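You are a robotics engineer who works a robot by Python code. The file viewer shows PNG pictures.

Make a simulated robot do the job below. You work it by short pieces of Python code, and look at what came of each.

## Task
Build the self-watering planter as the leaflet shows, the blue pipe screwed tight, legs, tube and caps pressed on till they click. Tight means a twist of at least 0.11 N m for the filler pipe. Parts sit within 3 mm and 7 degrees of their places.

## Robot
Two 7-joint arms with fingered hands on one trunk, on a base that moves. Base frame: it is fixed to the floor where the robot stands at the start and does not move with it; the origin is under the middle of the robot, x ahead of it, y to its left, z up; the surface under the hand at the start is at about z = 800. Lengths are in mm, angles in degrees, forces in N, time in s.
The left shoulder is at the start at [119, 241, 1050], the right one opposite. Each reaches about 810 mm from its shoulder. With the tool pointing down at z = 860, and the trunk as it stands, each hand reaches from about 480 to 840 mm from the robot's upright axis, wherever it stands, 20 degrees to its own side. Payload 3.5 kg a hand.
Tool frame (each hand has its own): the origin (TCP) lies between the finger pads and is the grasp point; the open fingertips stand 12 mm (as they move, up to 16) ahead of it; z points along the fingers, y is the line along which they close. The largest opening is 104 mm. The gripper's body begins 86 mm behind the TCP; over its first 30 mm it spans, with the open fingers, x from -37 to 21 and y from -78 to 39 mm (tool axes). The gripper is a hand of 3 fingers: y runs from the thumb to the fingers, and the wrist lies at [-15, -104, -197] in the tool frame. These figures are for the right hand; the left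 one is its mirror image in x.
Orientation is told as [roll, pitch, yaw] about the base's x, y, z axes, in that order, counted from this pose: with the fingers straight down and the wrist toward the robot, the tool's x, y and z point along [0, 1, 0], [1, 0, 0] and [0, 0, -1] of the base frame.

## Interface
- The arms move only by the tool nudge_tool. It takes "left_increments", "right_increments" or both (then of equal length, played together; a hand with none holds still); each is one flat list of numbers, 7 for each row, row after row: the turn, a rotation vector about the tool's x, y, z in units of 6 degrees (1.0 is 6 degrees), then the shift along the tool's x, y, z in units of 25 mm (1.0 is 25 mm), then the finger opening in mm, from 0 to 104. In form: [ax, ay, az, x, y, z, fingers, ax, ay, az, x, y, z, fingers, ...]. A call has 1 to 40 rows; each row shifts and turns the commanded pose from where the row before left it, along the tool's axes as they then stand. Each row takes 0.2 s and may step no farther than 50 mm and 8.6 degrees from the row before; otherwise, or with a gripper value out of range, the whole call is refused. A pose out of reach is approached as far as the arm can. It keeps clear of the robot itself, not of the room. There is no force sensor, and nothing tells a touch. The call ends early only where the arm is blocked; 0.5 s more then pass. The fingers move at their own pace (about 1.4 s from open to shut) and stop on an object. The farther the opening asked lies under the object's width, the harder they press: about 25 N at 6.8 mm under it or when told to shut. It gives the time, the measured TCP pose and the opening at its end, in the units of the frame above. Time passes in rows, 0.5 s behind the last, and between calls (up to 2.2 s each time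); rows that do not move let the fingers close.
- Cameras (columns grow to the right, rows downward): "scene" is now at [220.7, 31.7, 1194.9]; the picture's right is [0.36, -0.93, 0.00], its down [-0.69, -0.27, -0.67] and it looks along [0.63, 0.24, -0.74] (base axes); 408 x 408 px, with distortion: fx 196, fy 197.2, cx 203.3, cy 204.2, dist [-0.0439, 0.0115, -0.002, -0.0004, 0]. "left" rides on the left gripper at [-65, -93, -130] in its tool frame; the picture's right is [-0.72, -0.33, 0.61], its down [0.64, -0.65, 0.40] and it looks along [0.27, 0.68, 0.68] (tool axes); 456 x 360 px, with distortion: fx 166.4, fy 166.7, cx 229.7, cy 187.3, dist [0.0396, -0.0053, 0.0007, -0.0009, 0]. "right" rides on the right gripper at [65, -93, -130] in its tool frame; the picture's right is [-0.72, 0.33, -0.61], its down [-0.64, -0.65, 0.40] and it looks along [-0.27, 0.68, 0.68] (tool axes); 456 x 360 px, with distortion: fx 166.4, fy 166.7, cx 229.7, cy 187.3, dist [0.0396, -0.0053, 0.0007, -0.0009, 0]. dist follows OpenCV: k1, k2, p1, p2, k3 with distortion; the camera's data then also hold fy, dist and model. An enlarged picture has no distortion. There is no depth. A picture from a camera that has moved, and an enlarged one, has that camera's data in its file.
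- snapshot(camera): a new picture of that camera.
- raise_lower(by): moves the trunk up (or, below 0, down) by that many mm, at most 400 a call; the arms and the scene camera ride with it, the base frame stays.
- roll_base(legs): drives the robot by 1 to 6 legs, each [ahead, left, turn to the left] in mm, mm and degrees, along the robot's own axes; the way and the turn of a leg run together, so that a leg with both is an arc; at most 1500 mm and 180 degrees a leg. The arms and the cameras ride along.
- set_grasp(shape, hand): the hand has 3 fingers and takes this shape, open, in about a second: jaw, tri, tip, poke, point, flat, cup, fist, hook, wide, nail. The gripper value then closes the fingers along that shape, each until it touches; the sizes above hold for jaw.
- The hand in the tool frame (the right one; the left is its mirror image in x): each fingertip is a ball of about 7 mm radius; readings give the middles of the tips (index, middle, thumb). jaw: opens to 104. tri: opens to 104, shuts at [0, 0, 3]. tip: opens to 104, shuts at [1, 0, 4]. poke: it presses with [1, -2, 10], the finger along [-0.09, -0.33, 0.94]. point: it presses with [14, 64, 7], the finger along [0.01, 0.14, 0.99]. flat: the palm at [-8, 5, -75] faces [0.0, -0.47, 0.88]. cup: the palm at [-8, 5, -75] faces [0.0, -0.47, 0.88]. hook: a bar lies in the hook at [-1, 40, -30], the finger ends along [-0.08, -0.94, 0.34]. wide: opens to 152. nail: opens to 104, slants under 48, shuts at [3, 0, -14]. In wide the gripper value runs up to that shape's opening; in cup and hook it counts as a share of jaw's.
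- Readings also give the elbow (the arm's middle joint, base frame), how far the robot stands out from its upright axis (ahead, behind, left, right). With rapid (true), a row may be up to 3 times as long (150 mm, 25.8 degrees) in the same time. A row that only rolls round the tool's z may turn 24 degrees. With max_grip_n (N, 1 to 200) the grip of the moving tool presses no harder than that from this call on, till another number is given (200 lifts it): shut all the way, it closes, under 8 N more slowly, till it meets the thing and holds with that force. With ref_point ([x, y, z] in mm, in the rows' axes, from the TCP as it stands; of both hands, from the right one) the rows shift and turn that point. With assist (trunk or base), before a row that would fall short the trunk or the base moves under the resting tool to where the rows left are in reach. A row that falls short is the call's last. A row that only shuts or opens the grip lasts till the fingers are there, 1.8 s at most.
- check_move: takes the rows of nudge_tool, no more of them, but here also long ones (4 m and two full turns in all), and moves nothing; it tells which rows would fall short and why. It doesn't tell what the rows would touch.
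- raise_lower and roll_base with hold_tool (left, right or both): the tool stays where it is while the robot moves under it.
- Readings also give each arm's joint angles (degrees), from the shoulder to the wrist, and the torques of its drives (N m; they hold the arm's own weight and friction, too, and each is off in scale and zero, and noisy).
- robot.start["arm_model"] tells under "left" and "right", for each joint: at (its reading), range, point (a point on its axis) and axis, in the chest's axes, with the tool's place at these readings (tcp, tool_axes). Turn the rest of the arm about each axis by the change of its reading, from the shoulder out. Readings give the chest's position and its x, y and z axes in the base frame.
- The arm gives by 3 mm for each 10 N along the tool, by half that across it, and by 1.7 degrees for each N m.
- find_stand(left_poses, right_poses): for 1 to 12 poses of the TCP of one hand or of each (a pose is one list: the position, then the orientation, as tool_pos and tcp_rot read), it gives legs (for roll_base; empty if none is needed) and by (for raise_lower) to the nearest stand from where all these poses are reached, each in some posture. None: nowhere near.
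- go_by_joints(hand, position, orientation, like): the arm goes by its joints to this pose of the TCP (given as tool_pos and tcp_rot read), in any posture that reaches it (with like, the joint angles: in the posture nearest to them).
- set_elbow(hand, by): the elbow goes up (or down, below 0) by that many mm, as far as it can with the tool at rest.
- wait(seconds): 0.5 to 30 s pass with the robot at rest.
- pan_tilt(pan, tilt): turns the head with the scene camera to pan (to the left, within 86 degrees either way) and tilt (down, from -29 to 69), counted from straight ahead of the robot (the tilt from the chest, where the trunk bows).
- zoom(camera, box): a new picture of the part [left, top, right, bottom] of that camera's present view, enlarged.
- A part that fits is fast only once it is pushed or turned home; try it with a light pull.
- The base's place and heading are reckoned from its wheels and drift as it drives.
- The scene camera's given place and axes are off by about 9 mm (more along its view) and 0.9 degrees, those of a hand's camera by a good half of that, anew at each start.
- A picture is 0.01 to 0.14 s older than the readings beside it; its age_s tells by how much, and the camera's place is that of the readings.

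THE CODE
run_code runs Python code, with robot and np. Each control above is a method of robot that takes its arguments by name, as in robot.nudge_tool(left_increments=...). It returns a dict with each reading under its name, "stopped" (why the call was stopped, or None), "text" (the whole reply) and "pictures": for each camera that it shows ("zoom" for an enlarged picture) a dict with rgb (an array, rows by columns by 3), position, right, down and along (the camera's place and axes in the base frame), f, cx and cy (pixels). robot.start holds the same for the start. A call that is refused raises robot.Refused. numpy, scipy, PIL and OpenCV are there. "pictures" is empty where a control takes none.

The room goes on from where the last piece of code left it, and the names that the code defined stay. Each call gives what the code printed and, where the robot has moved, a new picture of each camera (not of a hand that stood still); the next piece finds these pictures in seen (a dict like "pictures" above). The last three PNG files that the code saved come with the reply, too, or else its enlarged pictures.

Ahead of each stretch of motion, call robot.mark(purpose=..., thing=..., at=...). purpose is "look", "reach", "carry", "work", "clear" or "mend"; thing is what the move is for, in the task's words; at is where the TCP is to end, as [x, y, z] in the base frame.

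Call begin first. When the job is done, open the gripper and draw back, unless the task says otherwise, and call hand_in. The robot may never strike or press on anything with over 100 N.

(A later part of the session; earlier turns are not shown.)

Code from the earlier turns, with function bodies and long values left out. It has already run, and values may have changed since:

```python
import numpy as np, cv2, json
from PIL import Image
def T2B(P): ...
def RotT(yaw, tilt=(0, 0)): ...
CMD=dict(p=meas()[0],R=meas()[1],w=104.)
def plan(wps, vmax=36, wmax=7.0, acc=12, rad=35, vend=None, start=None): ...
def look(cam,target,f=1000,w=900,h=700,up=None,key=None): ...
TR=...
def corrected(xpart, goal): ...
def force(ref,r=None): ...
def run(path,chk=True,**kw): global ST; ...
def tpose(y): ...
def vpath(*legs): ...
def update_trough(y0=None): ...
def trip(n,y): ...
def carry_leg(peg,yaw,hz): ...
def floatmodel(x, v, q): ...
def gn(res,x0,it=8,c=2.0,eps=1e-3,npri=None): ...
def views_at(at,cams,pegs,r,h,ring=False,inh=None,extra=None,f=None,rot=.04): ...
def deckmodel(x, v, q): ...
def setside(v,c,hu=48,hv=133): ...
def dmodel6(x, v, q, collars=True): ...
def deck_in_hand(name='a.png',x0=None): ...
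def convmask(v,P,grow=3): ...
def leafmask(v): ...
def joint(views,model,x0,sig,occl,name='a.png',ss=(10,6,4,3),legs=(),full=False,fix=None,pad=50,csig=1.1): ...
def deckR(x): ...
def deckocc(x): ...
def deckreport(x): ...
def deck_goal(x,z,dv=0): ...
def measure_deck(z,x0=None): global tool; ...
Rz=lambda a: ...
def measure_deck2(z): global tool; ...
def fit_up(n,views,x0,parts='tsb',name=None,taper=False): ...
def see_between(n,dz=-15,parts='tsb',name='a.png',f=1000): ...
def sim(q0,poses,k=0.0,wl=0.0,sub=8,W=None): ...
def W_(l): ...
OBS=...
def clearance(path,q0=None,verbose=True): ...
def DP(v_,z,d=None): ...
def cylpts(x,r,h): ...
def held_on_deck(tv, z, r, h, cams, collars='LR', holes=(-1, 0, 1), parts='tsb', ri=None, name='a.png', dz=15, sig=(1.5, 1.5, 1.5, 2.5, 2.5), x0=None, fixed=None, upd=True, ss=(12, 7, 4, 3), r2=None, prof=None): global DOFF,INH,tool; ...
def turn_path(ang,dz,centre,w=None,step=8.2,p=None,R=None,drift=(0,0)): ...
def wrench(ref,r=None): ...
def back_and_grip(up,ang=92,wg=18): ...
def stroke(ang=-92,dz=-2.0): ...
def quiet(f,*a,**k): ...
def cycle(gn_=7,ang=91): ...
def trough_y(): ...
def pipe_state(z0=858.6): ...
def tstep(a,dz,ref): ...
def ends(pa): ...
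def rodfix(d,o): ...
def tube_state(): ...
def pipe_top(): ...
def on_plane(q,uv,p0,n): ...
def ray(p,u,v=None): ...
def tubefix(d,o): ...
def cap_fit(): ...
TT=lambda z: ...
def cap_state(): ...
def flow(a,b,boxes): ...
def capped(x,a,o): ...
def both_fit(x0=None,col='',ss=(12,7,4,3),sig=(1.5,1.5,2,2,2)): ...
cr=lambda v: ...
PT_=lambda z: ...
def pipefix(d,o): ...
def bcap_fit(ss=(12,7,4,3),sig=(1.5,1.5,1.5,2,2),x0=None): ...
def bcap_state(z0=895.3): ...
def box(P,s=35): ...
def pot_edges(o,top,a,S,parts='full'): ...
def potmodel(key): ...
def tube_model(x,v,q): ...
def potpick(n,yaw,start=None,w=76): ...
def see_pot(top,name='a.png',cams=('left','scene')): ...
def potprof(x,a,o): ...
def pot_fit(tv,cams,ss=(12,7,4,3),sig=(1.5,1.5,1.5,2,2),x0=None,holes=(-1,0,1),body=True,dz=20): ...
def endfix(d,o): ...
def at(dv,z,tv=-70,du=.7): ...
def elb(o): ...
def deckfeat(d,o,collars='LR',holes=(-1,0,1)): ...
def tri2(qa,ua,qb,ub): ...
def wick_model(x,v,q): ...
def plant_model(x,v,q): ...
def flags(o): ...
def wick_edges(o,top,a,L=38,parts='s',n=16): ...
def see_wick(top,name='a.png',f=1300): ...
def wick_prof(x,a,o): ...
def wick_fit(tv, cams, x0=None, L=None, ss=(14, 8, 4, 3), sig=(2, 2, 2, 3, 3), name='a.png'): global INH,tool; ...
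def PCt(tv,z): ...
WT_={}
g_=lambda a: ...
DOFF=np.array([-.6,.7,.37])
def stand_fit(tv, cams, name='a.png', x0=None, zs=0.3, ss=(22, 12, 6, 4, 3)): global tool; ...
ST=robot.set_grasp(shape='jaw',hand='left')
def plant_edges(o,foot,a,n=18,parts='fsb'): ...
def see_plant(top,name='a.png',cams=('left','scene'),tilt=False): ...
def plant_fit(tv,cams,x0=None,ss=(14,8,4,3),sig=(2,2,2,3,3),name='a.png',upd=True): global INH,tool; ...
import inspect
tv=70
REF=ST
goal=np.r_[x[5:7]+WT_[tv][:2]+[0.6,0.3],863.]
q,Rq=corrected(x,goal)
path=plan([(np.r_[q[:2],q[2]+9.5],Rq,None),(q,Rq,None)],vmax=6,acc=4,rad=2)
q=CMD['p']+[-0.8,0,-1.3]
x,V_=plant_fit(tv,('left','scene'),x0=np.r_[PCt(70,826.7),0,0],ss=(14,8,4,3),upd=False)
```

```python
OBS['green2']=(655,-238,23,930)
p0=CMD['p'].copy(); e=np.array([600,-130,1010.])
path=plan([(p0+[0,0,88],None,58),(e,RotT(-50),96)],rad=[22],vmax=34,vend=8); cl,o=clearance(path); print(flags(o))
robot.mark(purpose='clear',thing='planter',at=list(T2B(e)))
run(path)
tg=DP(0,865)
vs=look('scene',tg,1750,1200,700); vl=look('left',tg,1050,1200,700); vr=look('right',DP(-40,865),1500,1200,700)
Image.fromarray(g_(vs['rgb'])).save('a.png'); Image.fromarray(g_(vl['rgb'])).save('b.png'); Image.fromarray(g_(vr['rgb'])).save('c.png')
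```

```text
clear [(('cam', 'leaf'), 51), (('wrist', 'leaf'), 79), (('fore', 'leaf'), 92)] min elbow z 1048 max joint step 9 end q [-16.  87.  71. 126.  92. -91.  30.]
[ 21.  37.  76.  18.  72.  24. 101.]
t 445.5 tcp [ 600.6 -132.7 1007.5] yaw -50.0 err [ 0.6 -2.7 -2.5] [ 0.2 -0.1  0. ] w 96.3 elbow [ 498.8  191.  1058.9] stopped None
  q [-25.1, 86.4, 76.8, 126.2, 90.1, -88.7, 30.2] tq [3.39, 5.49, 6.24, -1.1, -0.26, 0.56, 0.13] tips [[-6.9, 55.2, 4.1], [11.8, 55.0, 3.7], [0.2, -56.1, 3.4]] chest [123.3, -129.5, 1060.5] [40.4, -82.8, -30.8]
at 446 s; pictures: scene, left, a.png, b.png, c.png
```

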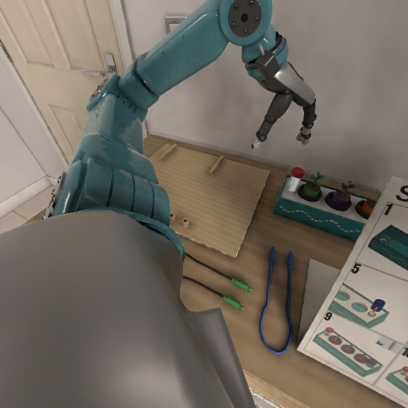

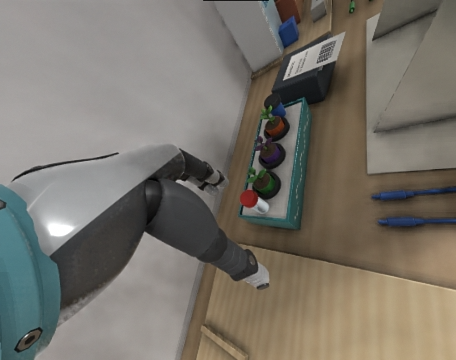

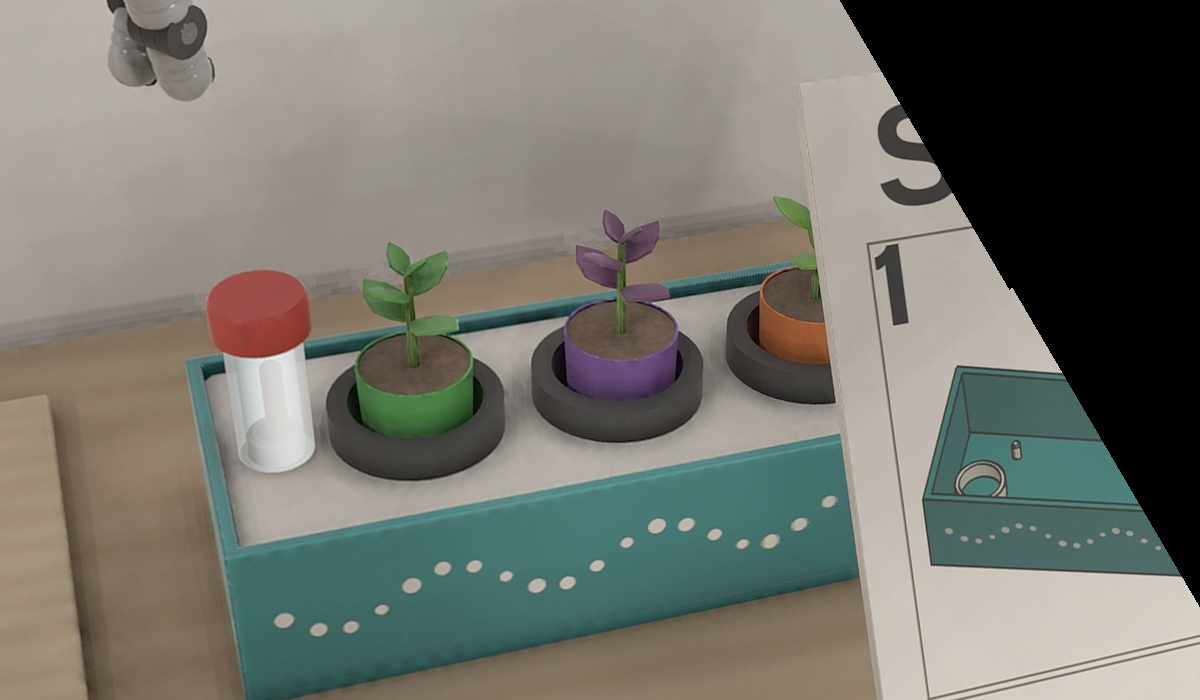

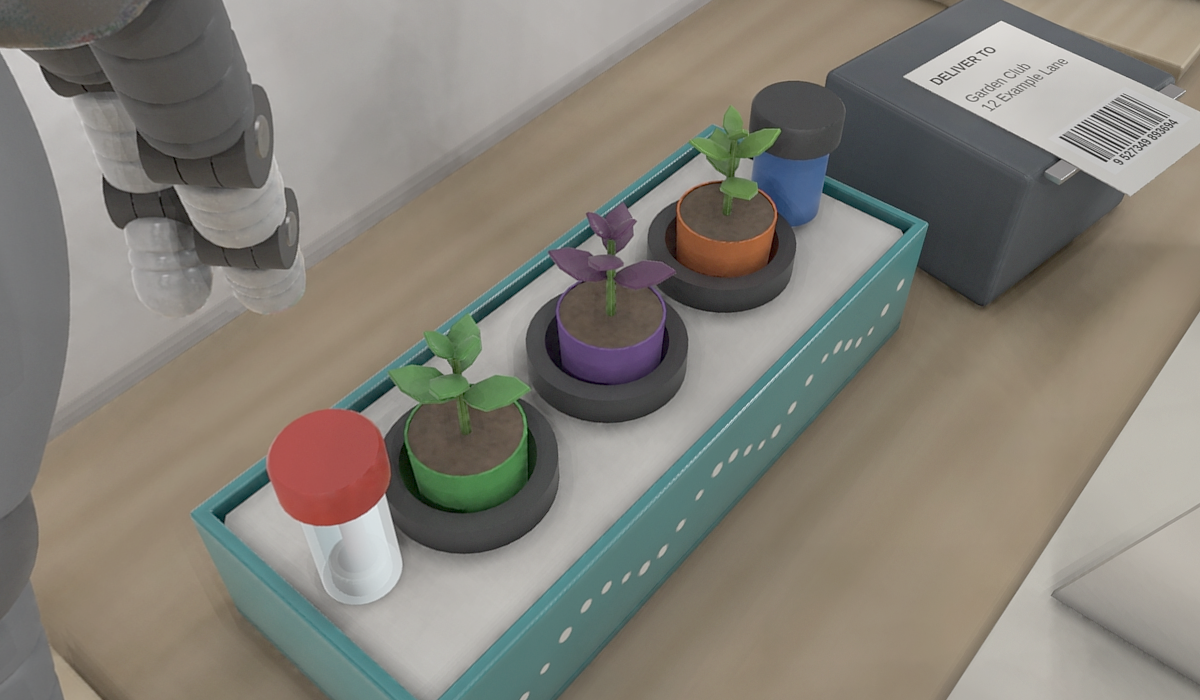

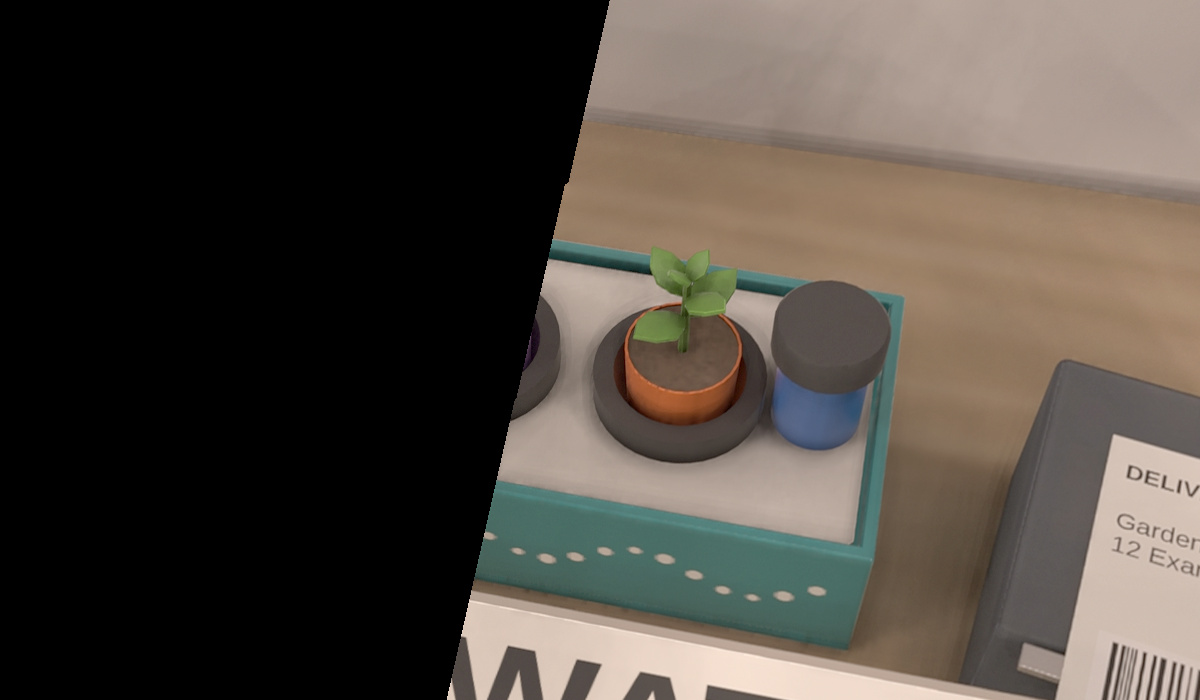

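```python
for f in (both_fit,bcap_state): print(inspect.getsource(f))
for tv,cams in ((70,('left','scene')),(0,('left','scene')),(-70,('left','right'))):
    x,V_=plant_fit(tv,cams,x0=np.r_[PCt(tv,826.7),0,0],ss=(10,6,4,3),upd=False,name='p%d.png'%tv)
import glob,os
print(sorted([(os.path.getmtime(f),f) for f in glob.glob('*.png')])[:40])
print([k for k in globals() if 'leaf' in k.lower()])
```

```text
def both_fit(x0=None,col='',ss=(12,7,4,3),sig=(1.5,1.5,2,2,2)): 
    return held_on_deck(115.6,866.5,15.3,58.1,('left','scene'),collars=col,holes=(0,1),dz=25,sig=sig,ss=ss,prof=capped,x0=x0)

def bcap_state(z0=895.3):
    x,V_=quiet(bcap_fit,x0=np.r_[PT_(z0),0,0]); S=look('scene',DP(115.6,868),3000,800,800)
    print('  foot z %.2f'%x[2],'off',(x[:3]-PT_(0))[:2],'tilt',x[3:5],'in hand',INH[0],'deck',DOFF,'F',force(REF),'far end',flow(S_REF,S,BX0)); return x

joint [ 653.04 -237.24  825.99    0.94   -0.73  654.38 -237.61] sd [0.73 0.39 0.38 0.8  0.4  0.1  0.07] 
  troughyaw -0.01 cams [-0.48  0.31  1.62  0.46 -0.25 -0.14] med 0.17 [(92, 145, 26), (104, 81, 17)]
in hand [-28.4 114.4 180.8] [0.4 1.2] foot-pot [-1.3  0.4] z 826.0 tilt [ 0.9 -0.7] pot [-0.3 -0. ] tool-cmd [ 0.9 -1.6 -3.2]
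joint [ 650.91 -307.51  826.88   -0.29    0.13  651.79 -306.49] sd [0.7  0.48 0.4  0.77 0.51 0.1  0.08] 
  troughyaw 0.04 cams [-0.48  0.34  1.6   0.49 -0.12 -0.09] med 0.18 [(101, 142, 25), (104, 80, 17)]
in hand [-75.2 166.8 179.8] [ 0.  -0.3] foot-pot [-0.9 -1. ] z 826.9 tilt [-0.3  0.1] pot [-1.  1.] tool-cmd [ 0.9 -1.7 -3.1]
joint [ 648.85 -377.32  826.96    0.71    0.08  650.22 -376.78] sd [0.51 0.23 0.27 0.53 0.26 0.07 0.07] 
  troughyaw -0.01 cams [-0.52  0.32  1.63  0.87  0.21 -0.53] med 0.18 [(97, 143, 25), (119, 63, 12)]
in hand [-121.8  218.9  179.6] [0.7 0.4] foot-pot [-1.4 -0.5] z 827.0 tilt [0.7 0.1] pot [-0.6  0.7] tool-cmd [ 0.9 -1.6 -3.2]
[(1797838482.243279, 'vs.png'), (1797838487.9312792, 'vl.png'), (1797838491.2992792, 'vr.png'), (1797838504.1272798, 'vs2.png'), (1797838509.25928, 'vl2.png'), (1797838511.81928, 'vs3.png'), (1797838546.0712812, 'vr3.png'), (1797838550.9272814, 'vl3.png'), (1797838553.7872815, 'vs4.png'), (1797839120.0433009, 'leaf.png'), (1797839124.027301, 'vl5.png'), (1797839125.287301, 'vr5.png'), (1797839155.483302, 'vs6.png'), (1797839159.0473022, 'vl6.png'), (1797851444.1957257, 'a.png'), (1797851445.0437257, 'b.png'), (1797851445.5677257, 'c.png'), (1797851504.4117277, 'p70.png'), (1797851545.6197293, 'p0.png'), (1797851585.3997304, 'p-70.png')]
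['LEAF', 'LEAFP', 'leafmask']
at 446 s; pictures: p70.png, p0.png, p-70.png
```

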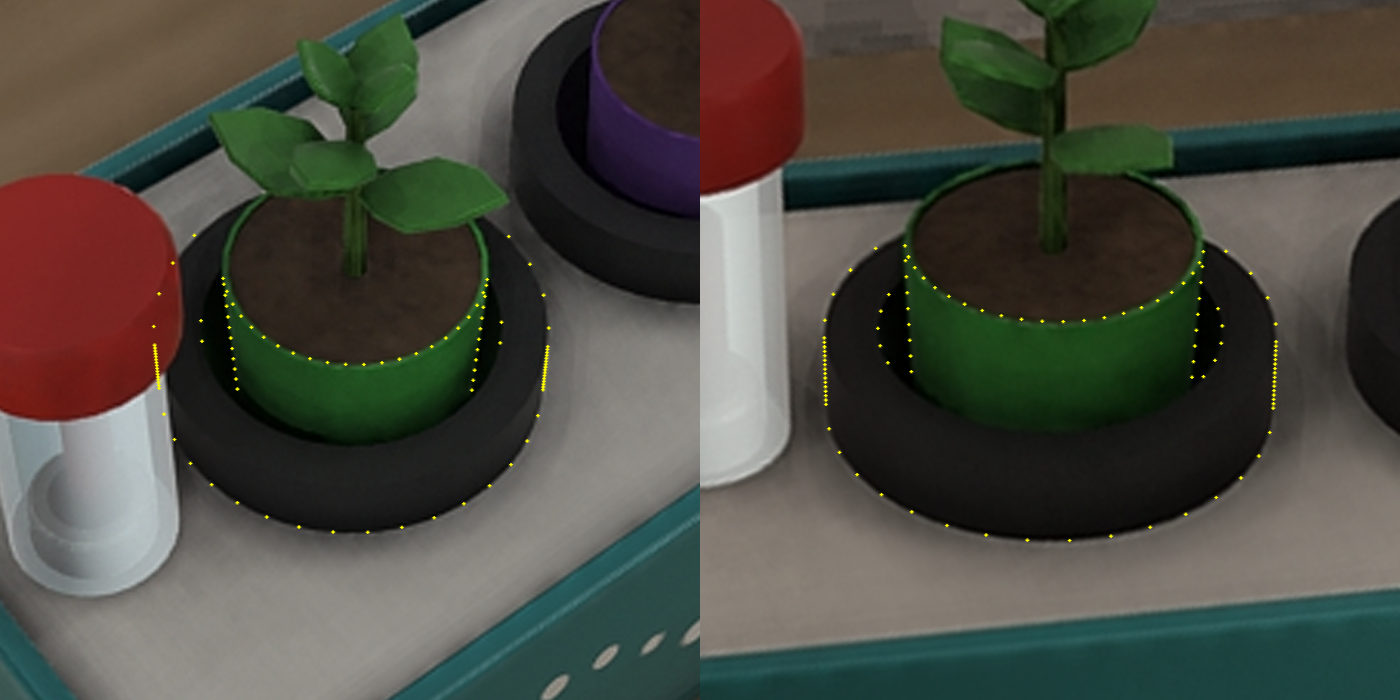

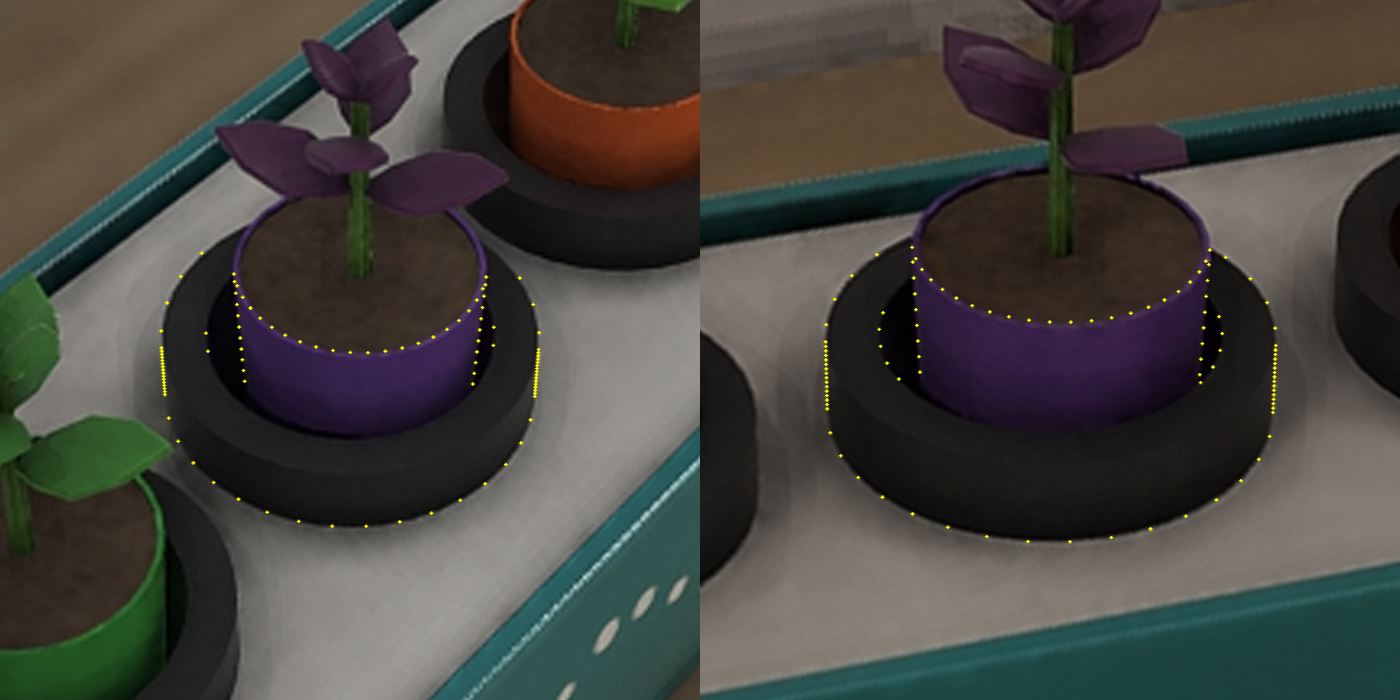

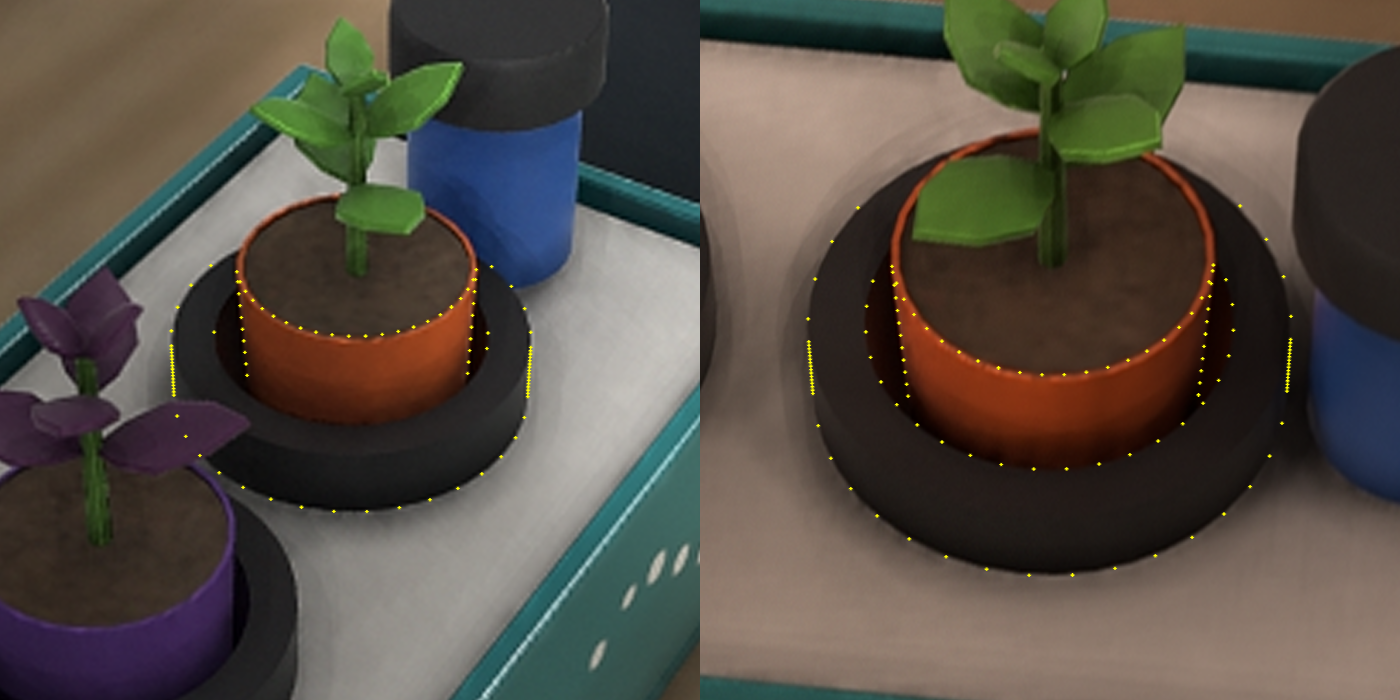

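```python
try:
    x,V_=both_fit(x0=np.r_[DP(115.6,858.8),0,0]); print('tube',x[:5],x[:3]-DP(115.6,858.3))
except Exception as ex: print('tube',ex)
Image.open('a.png').save('t1.png')
try:
    x,V_=bcap_fit(x0=np.r_[PT_(891),0,0]); print('bcap',x[:5],(x[:3]-PT_(0)))
except Exception as ex: print('bcap',ex)
Image.open('leaf.png').save('b.png'); print(DOFF,TR[:3])
```

```text
joint [ 656.66 -191.58  858.78   -0.37    0.15   -4.49    2.04    0.47] sd [0.18 0.09 0.18 0.16 0.1  0.15 0.16 0.09] 
  troughyaw 0.01 cams [-0.52  0.32  1.61  0.25 -0.14  0.07] med 0.19 [(178, 153, 26), (173, 90, 15)]
in hand [  3.8  81.7 148.1] [-0.1 -0.3] foot-target [ 4.8 -1.1 -7.7] tilt [-0.4  0.1] tool-cmd [ 0.9 -1.6 -3.1]
tube [ 656.7 -191.6  858.8   -0.4    0.1] [ 4.8 -1.1  0.5]
joint [ 648.77 -423.1   895.14   -0.21    0.54   -5.44    1.21    0.54] sd [0.12 0.08 0.15 0.48 0.47 0.13 0.08 0.07] 
  troughyaw 0.02 cams [-0.49  0.34  1.62  0.45  0.24 -0.02] med 0.21 [(151, 145, 21), (138, 70, 12)]
in hand [-151.1  253.9  111.4] [ 0.3 -0.5] foot-target [ 3.7 -0.5 -8.1] tilt [-0.2  0.5] tool-cmd [ 0.9 -1.7 -3.1]
bcap [ 648.8 -423.1  895.1   -0.2    0.5] [  3.7  -0.5 895.1]
[-5.4  1.2  0.5] [ 653.3 -308.3   -1.9]
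at 446 s; pictures: t1.png, a.png, b.png
```

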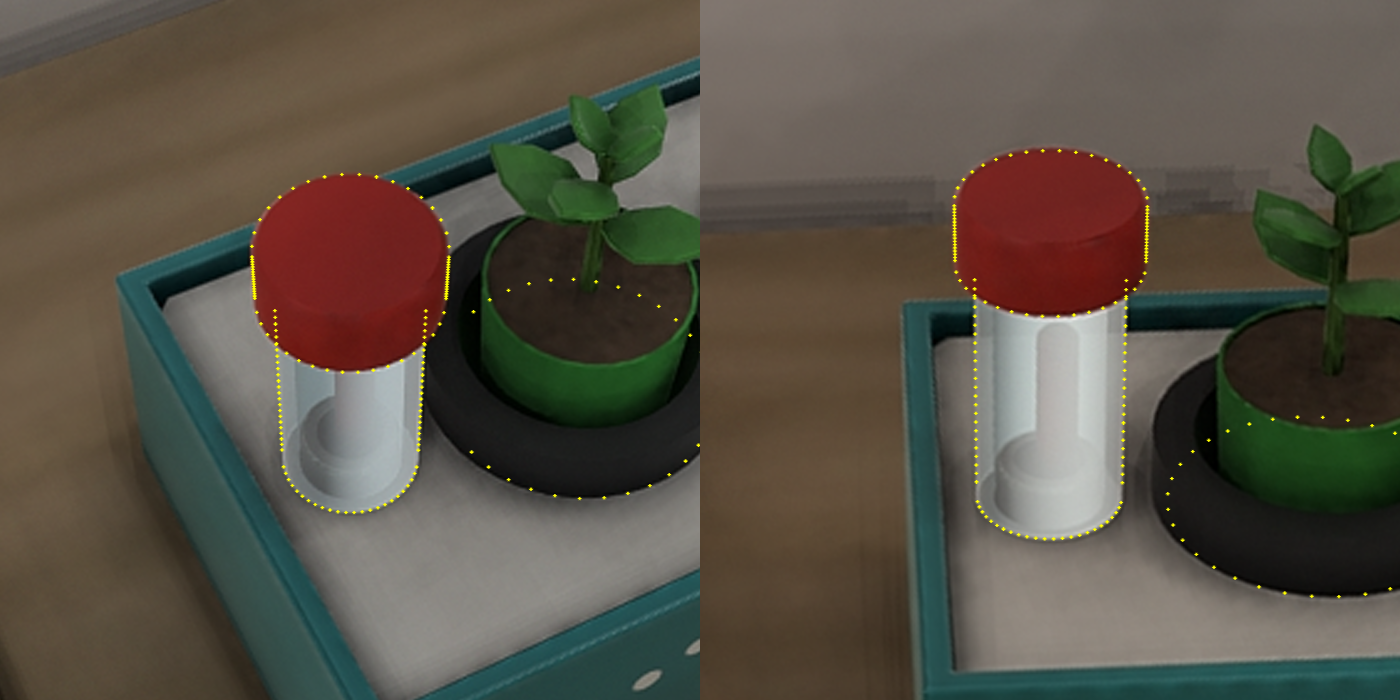

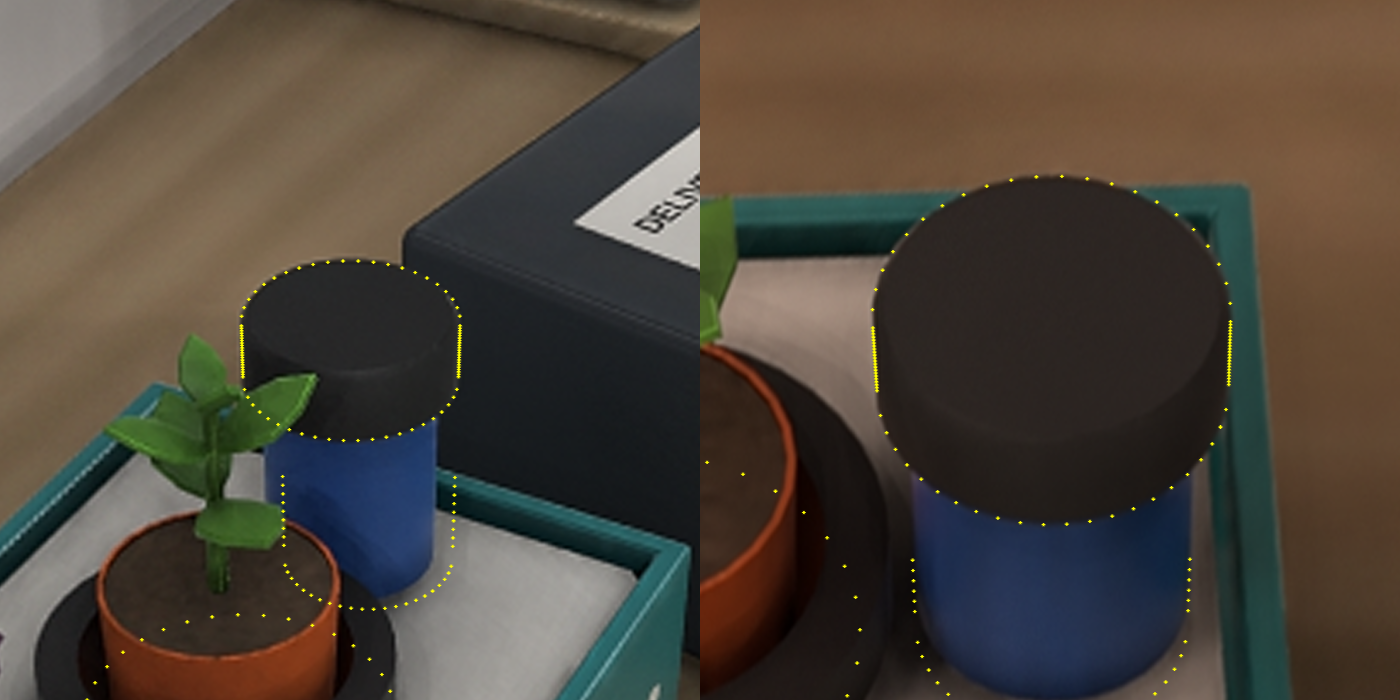

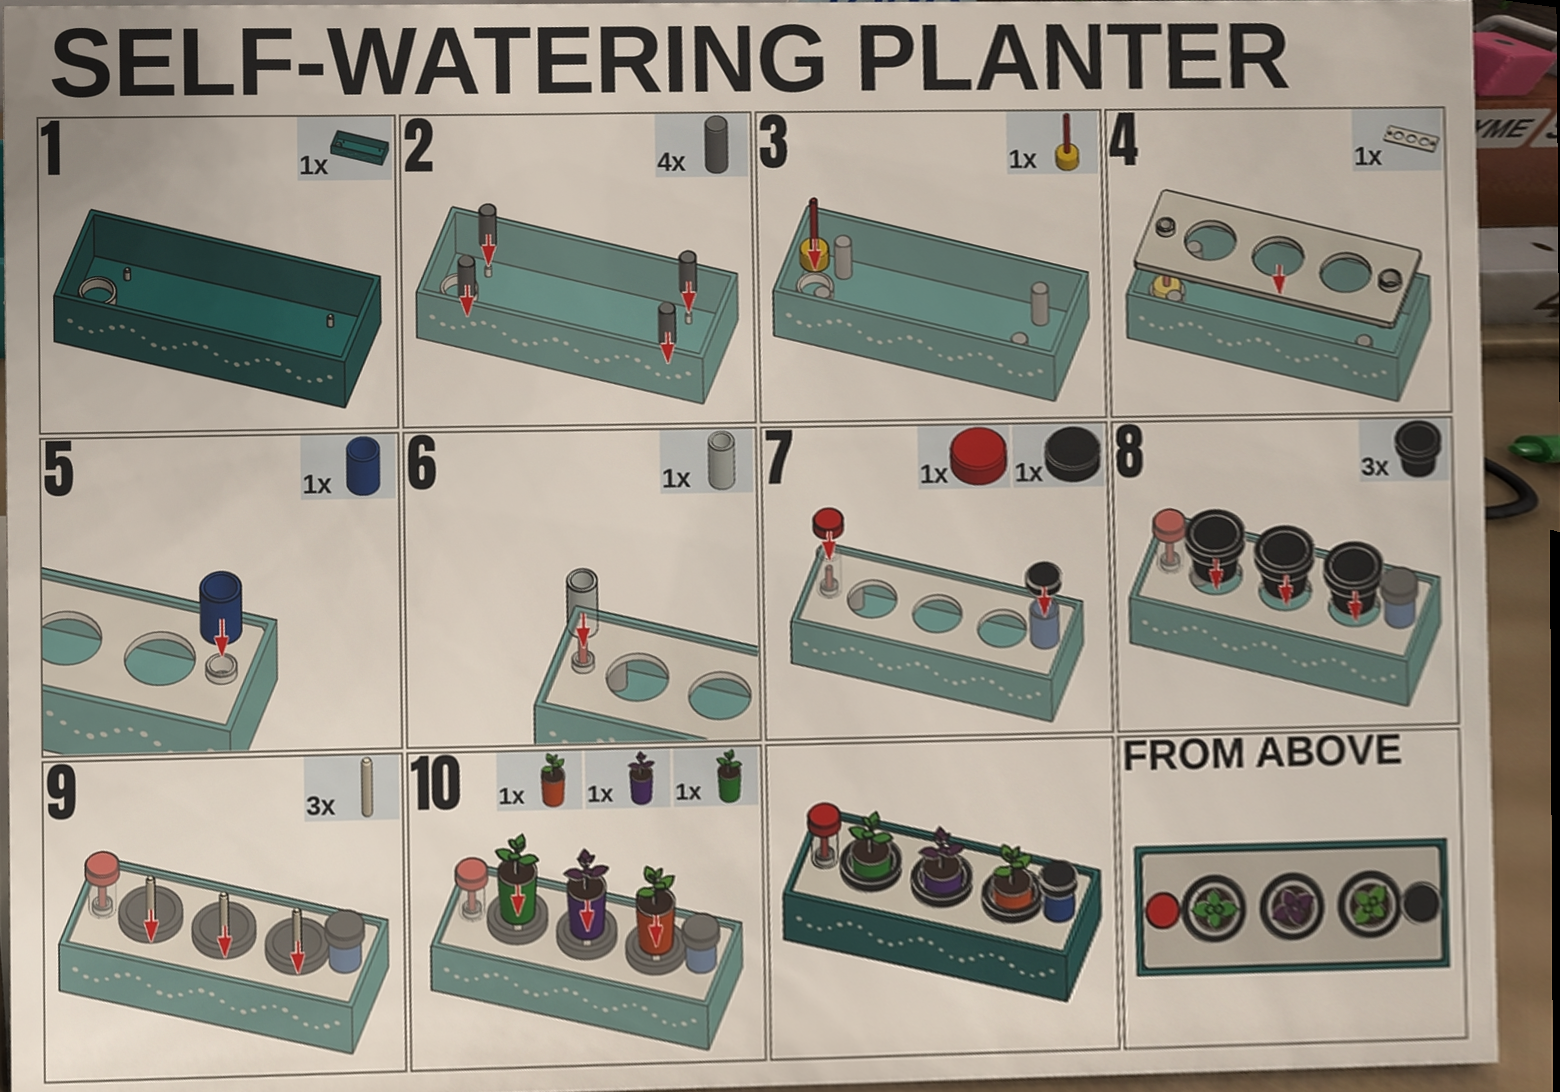

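```python
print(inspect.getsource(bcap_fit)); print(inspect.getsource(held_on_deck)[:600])
DOFF=np.array([-0.6,0.7,0.37]); print(PT_(0),OBS['pipe'],OBS['tube'])
vs=look('scene',np.array([560,-120,830.]),560,1200,800); Image.fromarray(g_(vs['rgb'])).save('a.png')
```

```text
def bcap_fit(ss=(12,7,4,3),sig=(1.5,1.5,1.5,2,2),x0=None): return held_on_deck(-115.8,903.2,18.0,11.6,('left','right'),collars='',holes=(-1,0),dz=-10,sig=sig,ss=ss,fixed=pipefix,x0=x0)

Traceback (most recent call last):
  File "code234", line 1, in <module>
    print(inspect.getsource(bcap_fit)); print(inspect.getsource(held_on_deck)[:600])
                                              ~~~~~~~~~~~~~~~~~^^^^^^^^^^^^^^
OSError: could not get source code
at 446 s; pictures: none, as the robot has not moved
```

```python
DOFF=np.array([-0.6,0.7,0.37])
vs=look('scene',np.array([560,-120,830.]),560,1200,800); Image.fromarray(g_(vs['rgb'])).save('a.png'); print(ST['left_width'],ST.get('right_width'))
```

```text
96.3 103.7
at 446 s; pictures: a.png
```

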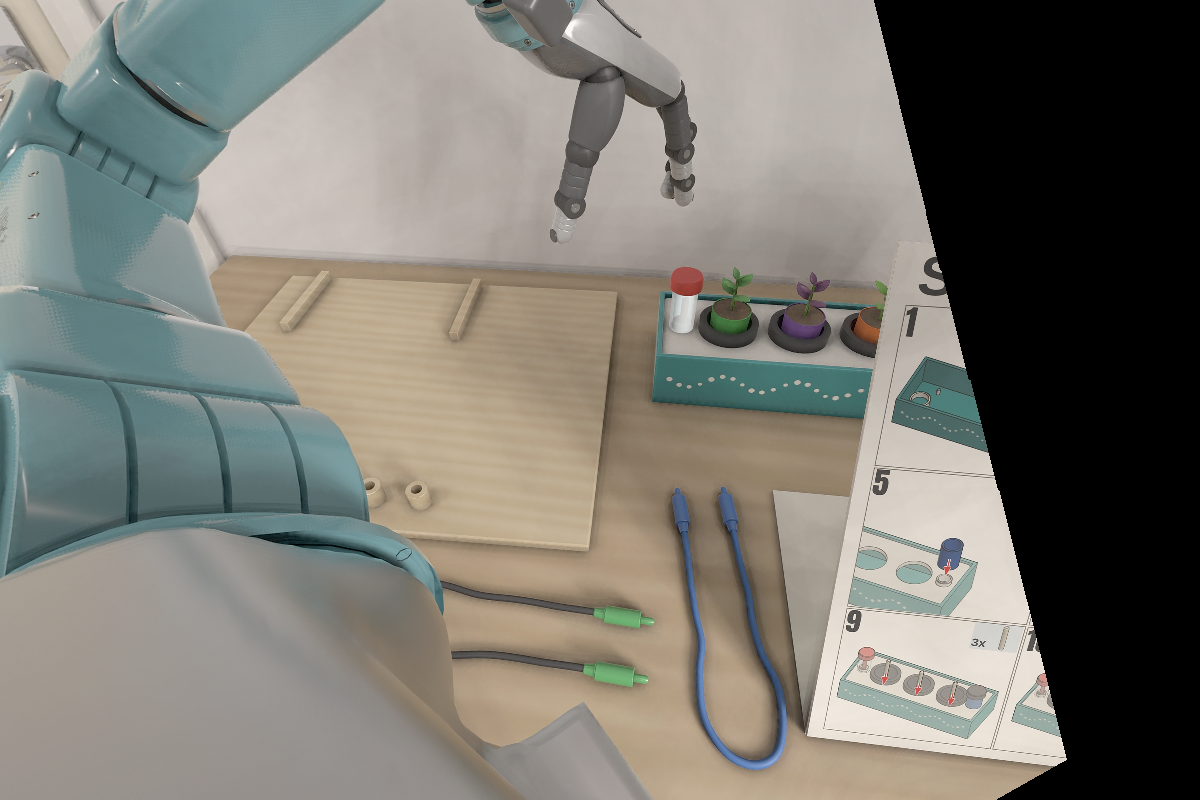

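Request:
hand_in()

```text
Handed in.
```

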